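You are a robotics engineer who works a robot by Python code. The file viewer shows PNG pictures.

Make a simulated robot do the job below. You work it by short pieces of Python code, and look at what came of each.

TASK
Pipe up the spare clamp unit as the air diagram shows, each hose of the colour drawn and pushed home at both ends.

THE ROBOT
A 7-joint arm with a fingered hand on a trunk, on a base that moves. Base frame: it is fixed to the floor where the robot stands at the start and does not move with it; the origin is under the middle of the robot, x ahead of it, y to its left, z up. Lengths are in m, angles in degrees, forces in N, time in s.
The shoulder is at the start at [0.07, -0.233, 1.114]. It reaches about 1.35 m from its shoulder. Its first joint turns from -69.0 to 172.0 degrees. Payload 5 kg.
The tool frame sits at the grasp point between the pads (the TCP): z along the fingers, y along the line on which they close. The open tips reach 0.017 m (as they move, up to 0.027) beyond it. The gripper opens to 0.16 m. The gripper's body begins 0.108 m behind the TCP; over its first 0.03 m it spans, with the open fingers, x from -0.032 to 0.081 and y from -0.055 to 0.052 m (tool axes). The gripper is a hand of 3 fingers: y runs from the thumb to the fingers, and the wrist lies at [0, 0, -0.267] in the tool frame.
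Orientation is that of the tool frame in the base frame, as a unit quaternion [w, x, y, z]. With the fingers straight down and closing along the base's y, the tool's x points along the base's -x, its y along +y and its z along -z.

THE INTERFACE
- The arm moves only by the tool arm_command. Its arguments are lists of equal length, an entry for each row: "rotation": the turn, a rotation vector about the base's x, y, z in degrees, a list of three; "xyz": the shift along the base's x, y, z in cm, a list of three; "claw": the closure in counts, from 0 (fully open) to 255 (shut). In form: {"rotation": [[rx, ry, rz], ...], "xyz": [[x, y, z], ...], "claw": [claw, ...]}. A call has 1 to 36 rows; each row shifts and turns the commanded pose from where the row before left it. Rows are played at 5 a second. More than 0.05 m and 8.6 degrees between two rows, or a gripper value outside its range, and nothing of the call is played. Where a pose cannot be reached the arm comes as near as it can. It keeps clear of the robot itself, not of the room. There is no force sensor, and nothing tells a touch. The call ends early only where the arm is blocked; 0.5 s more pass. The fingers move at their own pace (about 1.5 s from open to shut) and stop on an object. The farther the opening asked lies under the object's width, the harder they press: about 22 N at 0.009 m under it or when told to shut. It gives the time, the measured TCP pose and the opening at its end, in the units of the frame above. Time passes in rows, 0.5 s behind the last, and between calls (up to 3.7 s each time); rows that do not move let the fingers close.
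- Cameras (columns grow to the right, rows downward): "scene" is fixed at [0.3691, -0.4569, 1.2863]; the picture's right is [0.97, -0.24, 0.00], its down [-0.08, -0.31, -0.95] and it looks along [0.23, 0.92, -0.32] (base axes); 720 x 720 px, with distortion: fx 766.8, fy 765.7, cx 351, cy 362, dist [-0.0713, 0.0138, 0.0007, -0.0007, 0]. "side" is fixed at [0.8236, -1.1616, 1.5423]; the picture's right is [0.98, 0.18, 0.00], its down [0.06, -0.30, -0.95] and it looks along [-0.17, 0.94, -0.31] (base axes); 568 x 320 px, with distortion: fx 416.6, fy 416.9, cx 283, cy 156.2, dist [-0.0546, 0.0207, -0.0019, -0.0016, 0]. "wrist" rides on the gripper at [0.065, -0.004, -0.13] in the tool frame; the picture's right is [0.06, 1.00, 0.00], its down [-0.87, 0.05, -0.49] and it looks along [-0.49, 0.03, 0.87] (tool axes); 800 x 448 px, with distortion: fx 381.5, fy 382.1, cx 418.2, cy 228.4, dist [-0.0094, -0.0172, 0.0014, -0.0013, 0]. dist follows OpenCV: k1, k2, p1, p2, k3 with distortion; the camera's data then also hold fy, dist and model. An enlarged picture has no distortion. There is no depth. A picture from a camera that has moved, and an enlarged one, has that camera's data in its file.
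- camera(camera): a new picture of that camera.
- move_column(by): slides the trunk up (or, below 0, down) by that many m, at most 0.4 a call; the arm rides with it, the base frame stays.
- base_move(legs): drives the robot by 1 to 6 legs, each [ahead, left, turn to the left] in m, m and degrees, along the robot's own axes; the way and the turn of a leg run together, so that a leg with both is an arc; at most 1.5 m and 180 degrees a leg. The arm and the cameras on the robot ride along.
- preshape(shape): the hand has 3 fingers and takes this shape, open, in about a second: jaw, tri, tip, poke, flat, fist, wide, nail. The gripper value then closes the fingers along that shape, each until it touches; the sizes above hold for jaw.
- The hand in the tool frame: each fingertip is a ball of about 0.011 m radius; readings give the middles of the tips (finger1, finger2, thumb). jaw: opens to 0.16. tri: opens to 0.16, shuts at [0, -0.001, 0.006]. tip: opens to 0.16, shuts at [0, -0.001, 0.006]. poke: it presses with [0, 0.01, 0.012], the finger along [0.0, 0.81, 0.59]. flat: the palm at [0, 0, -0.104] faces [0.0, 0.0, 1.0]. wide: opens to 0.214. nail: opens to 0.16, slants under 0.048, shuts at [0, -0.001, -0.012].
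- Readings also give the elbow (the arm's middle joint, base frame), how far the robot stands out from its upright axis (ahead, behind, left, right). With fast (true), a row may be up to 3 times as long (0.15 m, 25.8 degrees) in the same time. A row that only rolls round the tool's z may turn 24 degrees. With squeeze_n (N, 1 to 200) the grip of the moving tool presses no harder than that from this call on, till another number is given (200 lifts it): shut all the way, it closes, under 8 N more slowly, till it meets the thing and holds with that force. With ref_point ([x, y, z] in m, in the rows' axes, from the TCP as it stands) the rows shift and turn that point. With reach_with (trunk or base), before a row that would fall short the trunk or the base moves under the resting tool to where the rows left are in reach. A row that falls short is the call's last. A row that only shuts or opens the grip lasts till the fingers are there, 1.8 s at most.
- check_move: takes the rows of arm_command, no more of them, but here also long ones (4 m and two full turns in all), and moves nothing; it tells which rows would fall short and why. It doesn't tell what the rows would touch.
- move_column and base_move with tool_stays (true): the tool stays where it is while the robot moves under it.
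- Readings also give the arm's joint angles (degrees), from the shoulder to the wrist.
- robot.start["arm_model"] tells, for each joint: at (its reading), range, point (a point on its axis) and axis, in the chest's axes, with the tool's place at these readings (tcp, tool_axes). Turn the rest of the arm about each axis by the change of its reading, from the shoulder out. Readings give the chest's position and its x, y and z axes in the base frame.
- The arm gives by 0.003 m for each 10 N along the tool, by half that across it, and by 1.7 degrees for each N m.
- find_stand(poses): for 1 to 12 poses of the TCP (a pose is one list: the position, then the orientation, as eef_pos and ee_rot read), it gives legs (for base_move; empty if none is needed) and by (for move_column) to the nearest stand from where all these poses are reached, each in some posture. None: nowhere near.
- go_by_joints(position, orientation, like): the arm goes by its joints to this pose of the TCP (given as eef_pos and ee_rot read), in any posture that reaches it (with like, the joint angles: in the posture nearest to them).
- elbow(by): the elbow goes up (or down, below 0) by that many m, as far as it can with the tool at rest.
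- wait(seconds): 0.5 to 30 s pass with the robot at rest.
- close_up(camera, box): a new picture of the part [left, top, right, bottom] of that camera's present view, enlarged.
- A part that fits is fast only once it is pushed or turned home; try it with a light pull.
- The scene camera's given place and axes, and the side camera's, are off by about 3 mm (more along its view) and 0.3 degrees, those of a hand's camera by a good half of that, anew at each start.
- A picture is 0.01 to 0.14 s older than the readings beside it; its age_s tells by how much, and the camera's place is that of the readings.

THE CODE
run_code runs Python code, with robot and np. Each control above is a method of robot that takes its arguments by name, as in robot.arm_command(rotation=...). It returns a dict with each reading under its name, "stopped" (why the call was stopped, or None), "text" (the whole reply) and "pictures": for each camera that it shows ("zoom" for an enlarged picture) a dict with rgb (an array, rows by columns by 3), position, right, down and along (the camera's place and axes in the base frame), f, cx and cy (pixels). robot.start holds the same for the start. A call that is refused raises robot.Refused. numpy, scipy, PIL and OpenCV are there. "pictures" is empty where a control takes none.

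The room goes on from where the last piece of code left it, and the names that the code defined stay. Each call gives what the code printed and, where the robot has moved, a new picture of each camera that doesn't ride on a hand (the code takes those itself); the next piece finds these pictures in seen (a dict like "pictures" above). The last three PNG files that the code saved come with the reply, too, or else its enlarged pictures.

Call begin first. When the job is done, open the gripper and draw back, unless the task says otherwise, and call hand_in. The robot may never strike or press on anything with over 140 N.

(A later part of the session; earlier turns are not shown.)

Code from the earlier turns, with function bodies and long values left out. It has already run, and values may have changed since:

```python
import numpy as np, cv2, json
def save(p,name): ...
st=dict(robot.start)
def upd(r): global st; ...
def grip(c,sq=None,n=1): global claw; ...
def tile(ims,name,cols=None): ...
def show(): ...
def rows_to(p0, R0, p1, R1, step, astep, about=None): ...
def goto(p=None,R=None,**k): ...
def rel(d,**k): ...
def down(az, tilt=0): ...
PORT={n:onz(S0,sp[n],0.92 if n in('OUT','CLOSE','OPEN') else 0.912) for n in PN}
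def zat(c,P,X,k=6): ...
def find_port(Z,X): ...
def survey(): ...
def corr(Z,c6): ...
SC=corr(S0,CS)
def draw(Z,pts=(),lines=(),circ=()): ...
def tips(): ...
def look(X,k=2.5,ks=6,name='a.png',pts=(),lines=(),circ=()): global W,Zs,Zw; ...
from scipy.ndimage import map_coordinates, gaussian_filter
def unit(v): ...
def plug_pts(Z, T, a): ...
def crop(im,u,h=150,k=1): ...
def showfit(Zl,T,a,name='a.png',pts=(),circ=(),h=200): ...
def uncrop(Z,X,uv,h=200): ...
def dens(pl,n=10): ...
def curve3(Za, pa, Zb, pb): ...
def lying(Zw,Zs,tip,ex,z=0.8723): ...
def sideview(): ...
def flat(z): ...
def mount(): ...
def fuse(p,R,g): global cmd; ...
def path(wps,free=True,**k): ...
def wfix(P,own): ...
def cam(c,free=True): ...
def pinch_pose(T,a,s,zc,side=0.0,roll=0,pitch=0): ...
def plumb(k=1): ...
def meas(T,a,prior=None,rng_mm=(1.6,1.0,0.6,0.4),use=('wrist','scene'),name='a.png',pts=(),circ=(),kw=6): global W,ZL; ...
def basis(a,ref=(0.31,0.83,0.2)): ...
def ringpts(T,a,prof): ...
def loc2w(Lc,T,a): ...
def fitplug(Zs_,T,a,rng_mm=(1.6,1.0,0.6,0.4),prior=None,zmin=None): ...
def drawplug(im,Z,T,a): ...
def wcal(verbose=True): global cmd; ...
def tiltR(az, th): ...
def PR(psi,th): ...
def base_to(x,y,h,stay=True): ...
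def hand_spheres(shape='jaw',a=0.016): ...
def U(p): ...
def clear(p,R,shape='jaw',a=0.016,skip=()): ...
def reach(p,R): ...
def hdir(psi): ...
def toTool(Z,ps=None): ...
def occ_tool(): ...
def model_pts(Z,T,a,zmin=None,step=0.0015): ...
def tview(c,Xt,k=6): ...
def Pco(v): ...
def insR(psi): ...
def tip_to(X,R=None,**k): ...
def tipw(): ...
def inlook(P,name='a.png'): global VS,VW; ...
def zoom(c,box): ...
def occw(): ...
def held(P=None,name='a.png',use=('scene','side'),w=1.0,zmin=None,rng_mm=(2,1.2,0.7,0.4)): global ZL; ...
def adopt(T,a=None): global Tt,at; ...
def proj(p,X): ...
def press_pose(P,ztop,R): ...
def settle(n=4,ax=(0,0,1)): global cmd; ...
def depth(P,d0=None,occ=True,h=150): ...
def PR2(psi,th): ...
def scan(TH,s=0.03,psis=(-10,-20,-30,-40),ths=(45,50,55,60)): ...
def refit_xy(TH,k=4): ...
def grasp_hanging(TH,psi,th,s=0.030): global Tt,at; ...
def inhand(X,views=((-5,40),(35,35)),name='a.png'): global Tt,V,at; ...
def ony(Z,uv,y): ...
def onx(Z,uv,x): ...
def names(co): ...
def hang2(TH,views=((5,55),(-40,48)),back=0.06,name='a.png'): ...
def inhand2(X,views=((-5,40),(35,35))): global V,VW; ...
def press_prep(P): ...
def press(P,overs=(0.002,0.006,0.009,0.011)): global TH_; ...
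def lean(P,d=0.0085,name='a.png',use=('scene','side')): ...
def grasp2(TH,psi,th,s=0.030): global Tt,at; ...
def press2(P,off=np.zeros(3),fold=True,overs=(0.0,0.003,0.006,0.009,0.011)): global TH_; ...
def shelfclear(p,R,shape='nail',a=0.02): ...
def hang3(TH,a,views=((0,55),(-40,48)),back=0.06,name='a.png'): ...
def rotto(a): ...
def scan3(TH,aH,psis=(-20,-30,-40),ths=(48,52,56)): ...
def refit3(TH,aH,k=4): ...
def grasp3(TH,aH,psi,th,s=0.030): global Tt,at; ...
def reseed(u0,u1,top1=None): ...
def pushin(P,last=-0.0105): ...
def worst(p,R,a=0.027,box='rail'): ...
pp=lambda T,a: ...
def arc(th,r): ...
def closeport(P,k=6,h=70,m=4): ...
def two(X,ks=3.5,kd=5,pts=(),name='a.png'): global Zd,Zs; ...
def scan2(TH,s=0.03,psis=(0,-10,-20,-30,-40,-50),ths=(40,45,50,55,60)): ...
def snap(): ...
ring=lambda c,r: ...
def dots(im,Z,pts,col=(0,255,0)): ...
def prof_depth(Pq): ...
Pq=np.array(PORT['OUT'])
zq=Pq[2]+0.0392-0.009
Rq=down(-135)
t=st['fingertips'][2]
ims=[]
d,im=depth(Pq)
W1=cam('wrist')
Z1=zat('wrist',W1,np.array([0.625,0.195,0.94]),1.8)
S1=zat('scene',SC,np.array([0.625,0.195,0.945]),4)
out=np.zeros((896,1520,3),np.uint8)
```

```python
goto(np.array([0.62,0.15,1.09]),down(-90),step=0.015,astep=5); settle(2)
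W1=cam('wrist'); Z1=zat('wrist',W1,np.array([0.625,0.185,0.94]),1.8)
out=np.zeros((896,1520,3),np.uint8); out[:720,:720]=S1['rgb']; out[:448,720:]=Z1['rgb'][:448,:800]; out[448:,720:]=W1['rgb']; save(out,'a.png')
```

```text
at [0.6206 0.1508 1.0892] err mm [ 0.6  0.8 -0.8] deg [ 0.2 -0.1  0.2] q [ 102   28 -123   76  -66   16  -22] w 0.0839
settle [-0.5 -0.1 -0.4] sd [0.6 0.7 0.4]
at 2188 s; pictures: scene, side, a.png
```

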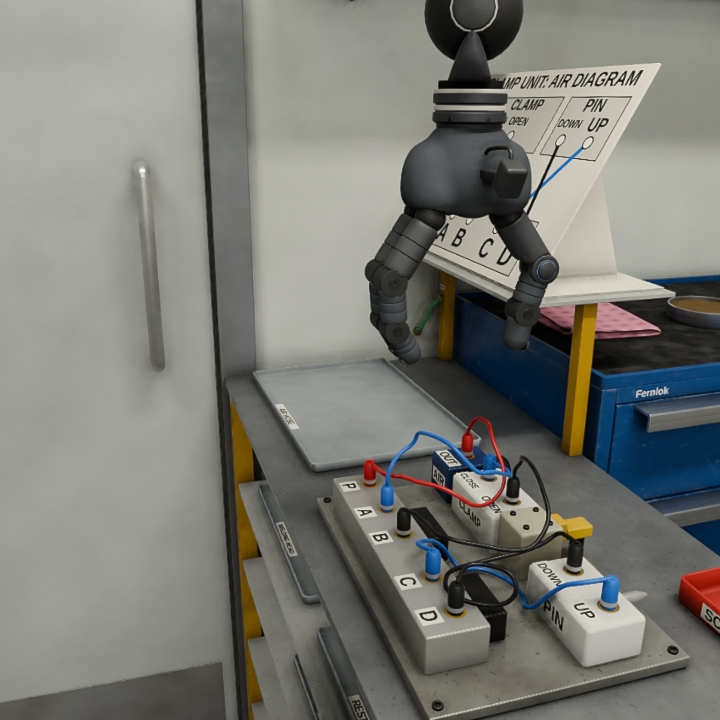

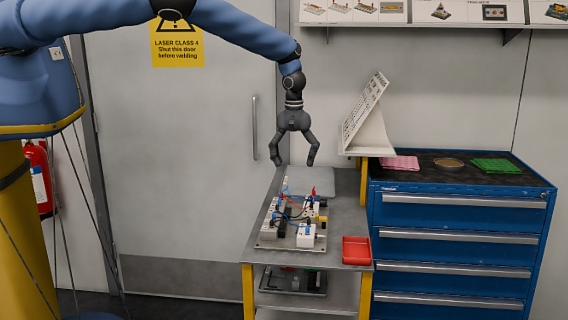

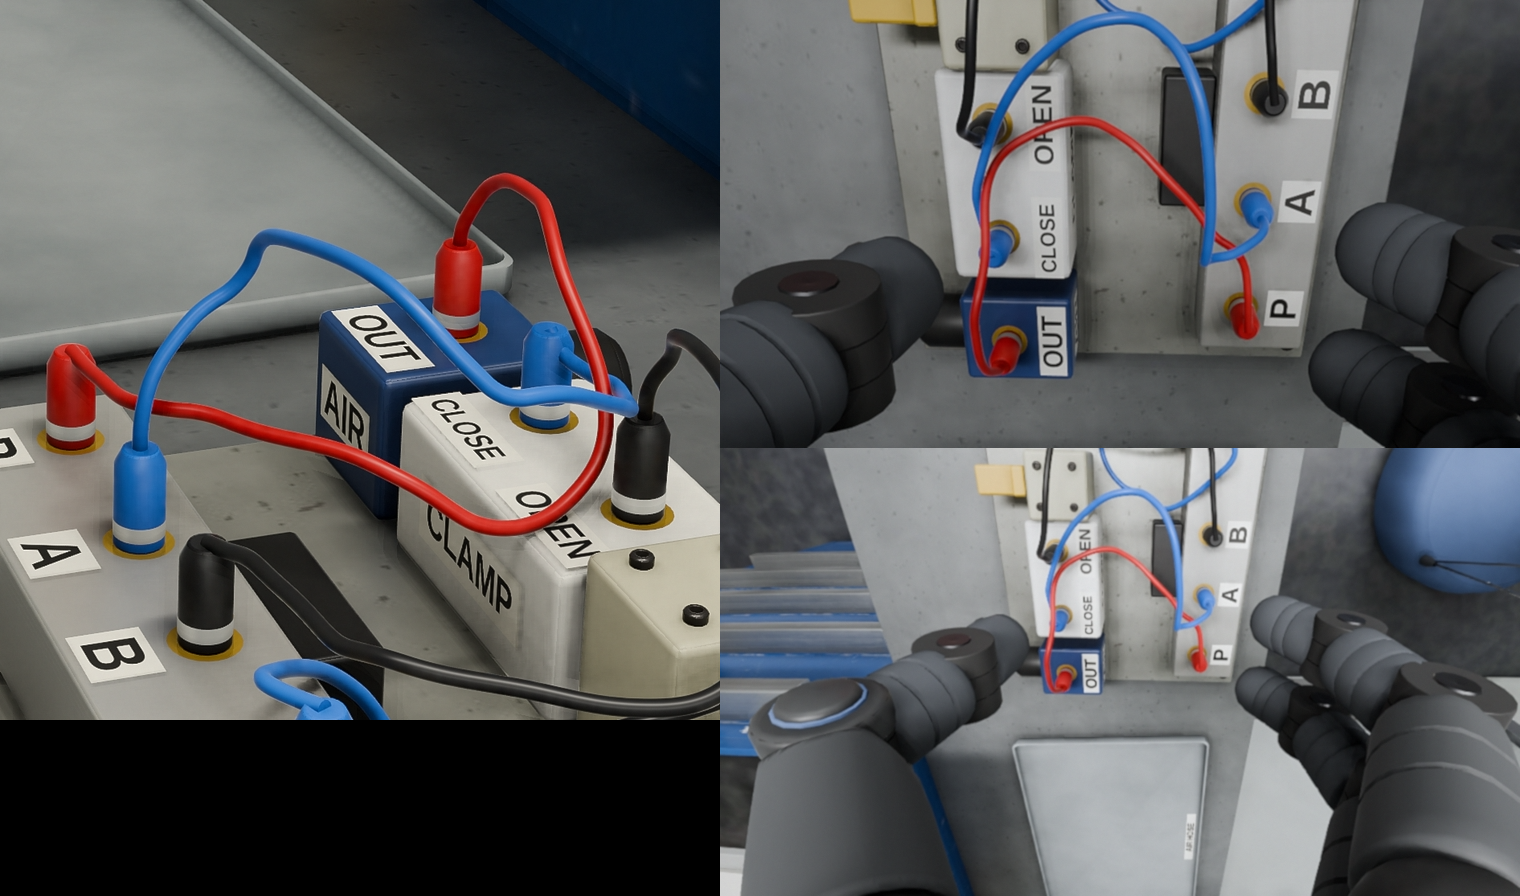

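```python
rs=[(72,350),(95,370),(115,392),(140,403),(180,409),(220,417),(260,430),(320,442),(370,460),(420,490),(460,517),(495,528),(535,523),(570,497),(595,465),(607,420),(603,380),(585,335),(560,275),(548,220),(530,190),(505,180),(480,195),(465,220),(460,243)]
rw=[(1247,325),(1246,290),(1243,260),(1225,240),(1195,210),(1170,180),(1140,147),(1110,127),(1080,120),(1050,127),(1015,147),(992,170),(986,200),(985,250),(979,300),(976,345),(982,368),(995,372),(1003,360)]
bs=[(140,447),(143,400),(157,360),(185,320),(215,297),(245,275),(258,243),(275,237),(320,250),(370,272),(420,315),(465,365),(495,393),(530,397),(570,397),(610,405),(632,408),(625,392),(600,378),(578,365),(565,352)]
bw=[(1260,215),(1267,228),(1255,243),(1230,254),(1208,260),(1210,220),(1210,160),(1200,105),(1185,55),(1160,25),(1125,17),(1085,25),(1045,48),(1012,85),(992,130),(980,180),(980,215),(990,240)]
sh=lambda L:[(u-720,v) for u,v in L]
CR=curve3(S1,rs,Z1,sh(rw)); CB=curve3(S1,bs,Z1,sh(bw))
np.set_printoptions(suppress=True,linewidth=150)
print(CR[::4].round(4)); print(CB[::4].round(4))
for C_ in (CR,CB): print(np.linalg.norm(np.diff(C_[::3,:3],axis=0),axis=1).sum())
```

```text
[[0.5613 0.2312 0.9368 1.0885]
 [0.5647 0.2191 0.9349 0.0882]
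 [0.5677 0.2002 0.9373 0.0459]
 [0.5753 0.1908 0.9389 0.16  ]
 [0.5834 0.1842 0.9394 0.1251]
 [0.5909 0.1779 0.9384 0.2151]
 [0.5985 0.1703 0.9388 0.0855]
 [0.6058 0.1624 0.9397 0.0553]
 [0.6129 0.1555 0.9386 0.0233]
 [0.6199 0.1505 0.9352 0.2503]
 [0.6274 0.1471 0.9298 0.0983]
 [0.636  0.1454 0.924  0.076 ]
 [0.6465 0.1458 0.9204 0.0604]
 [0.6579 0.1496 0.92   0.1109]
 [0.6686 0.1558 0.9226 0.0635]
 [0.6766 0.1615 0.9278 0.0565]
 [0.6801 0.1658 0.9361 0.1696]
 [0.6797 0.1686 0.9457 0.0617]
 [0.6797 0.1785 0.9513 0.0212]
 [0.6795 0.1894 0.9564 0.0786]
 [0.6792 0.1973 0.9634 0.0055]
 [0.679  0.203  0.9719 0.0192]
 [0.6809 0.2198 0.9746 0.0202]
 [0.681  0.244  0.9668 0.0099]
 [0.6779 0.2532 0.9543 0.047 ]]
[[0.5629 0.178  0.9364 0.1418]
 [0.563  0.177  0.9468 0.1472]
 [0.5651 0.1773 0.9561 0.0877]
 [0.5702 0.1801 0.963  0.0474]
 [0.5764 0.1808 0.9694 0.0644]
 [0.5852 0.1836 0.9726 0.062 ]
 [0.5905 0.1817 0.9799 0.2006]
 [0.5935 0.1754 0.9897 0.0067]
 [0.594  0.1514 0.9986 0.0286]
 [0.5972 0.1376 1.0006 0.1471]
 [0.6008 0.1255 1.0017 0.0305]
 [0.6041 0.1161 0.9999 0.073 ]
 [0.6077 0.1086 0.9965 0.1798]
 [0.6118 0.1041 0.9916 0.0344]
 [0.617  0.1015 0.9852 0.2115]
 [0.624  0.1007 0.9807 0.0565]
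 [0.6339 0.1023 0.9787 0.0192]
 [0.6445 0.1067 0.9748 0.0784]
 [0.6621 0.1216 0.9627 0.0658]
 [0.6827 0.1658 0.9443 0.0517]
 [0.6844 0.1879 0.9378 0.0297]]
0.31242146712090246
0.29333333419418367
at 2188 s; pictures: none, as the robot has not moved
```

```python
goto(np.array([0.50,0.12,1.13]),down(-45),step=0.02,astep=5)
print(reach([0.33,0.05,1.13],down(-20)))
goto(np.array([0.33,0.05,1.13]),down(-20),step=0.02,astep=5)
grip(0); upd(robot.wait(seconds=5))
s0=robot.start['pictures']['scene']['rgb']; d0=robot.start['pictures']['side']['rgb']
s1=robot.camera(camera='scene')['pictures']['scene']['rgb']; d1=robot.camera(camera='side')['pictures']['side']['rgb']
def df(a,b):
    a=gaussian_filter(a.astype(float),(1,1,0)); b=gaussian_filter(b.astype(float),(1,1,0)); b*=np.median(a/(b+1e-3),axis=(0,1))
    return np.clip(np.abs(a-b)*4,0,255).astype(np.uint8)
save(np.hstack([s0[:,60:],s1[:,60:],df(s0,s1)[:,60:]]),'a.png')
save(np.hstack([d0,d1,df(d0,d1)]),'b.png')
```

```text
at [0.4985 0.1206 1.1303] err mm [-1.5  0.6  0.3] deg [-0.1 -0.3  0.1] q [ 110   35 -124   99  -65   12  -54] w 0.0839
True
at [0.3313 0.051  1.1304] err mm [1.3 1.  0.4] deg [ 0.3 -0.1 -0.3] q [ 114   44 -126  124  -65    3  -65] w 0.084
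at 2199 s; pictures: scene, side, a.png, b.png
```

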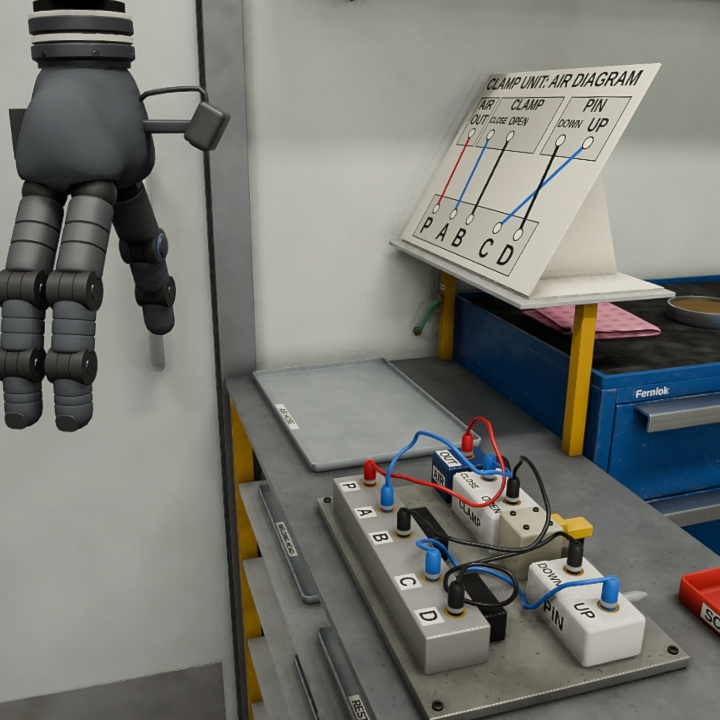

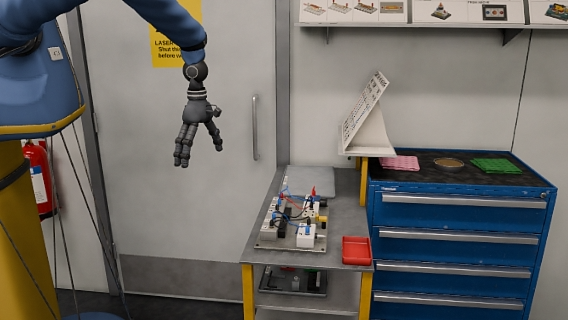

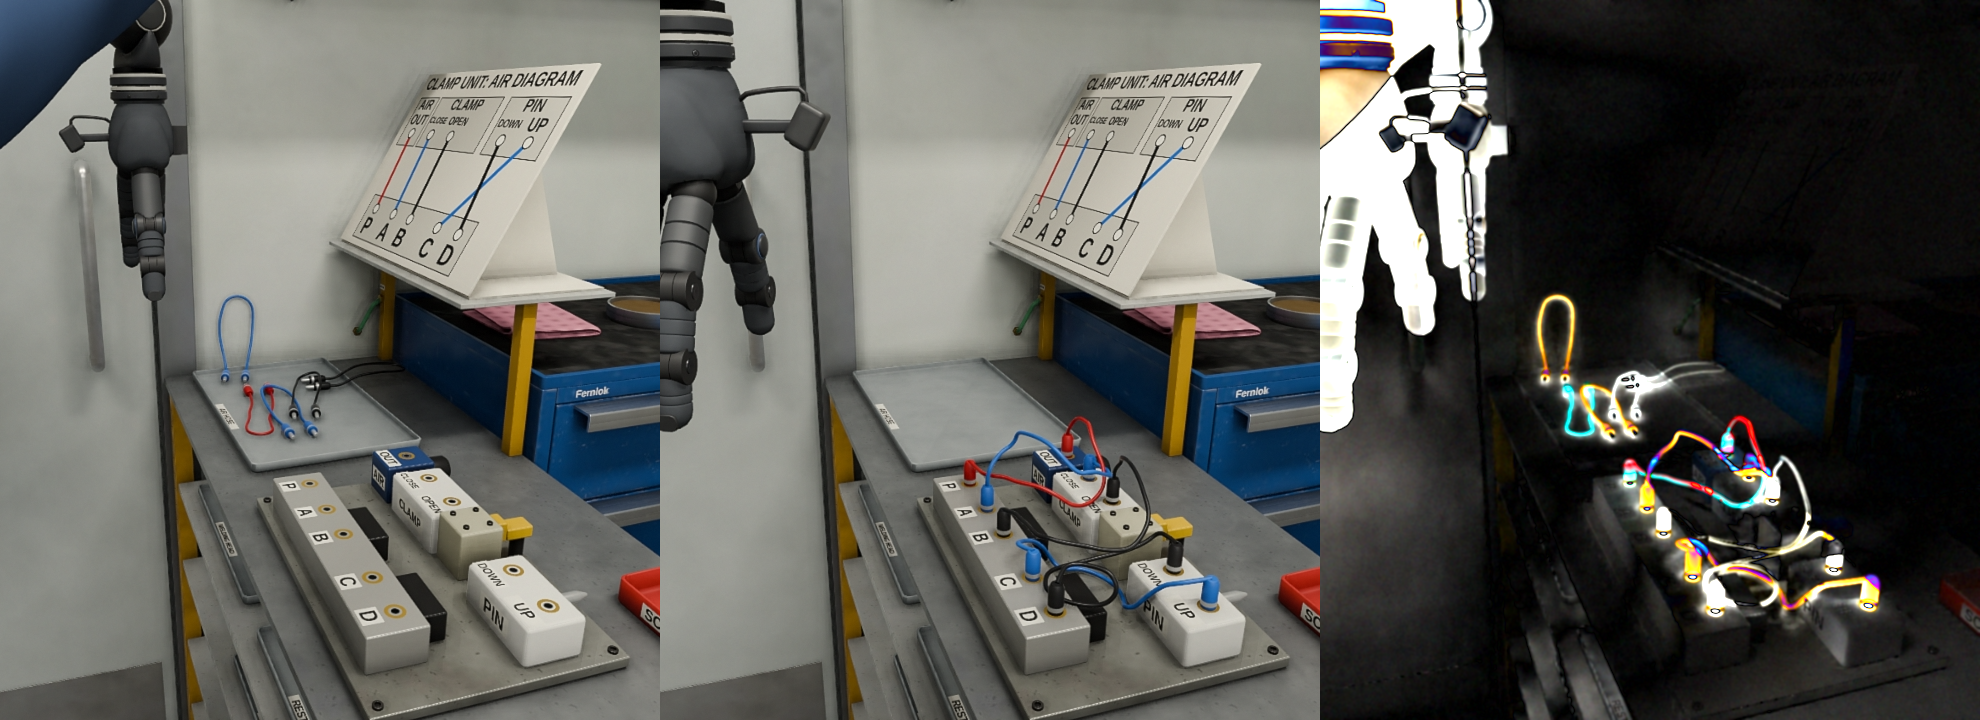

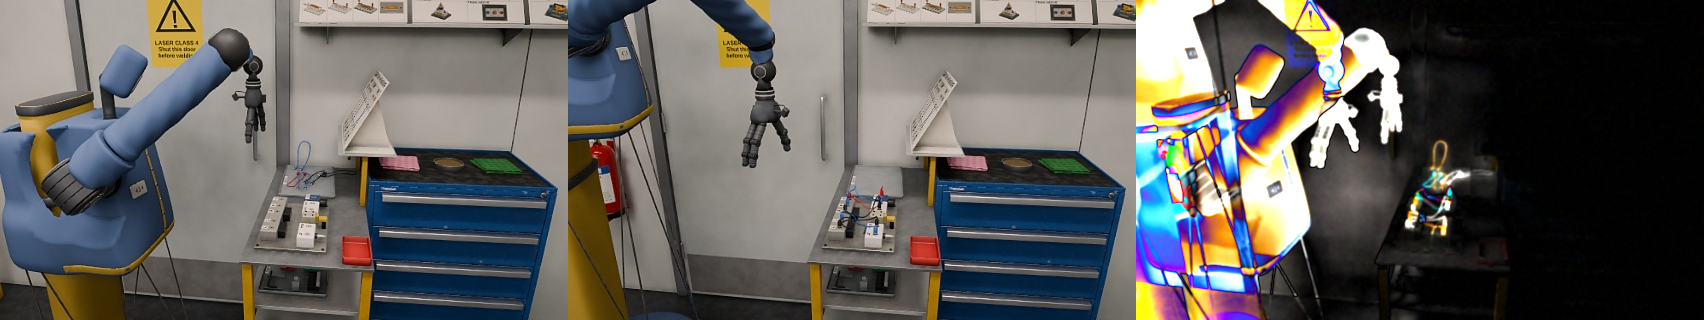

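```python
for n in ['P','OUT','A','CLOSE','B','OPEN','C','UP','D','DOWN']:
    print(n,end=' '); depth(np.array(PORT[n]))
a_=robot.close_up(camera='scene',box=[330,385,650,705])['pictures']['zoom']['rgb']
b_=robot.close_up(camera='scene',box=[395,45,665,315])['pictures']['zoom']['rgb']
save(np.hstack([a_[:720,:720],b_[:720,:720]]),'a.png')
```

```text
P depth 13.7 (score 13.9)
OUT depth 13.5 (score 12.6)
A depth 13.7 (score 14.1)
CLOSE depth 13.6 (score 11.2)
B depth 13.6 (score 13.6)
OPEN depth 13.4 (score 14.1)
C depth 13.5 (score 13.7)
UP depth 13.6 (score 13.2)
D depth 13.5 (score 13.9)
DOWN depth 13.5 (score 13.3)
at 2199 s; pictures: a.png
```

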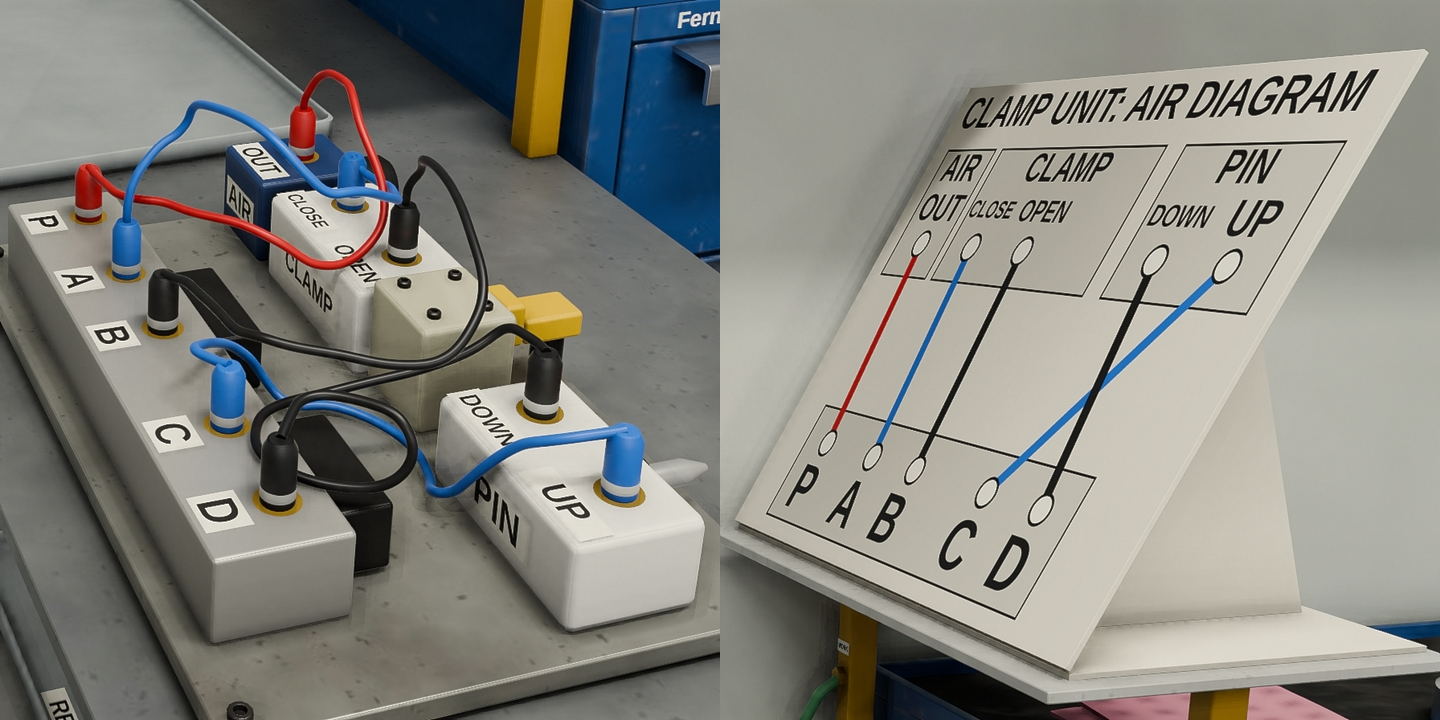

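Request:
hand_in()

```text
Handed in.
```

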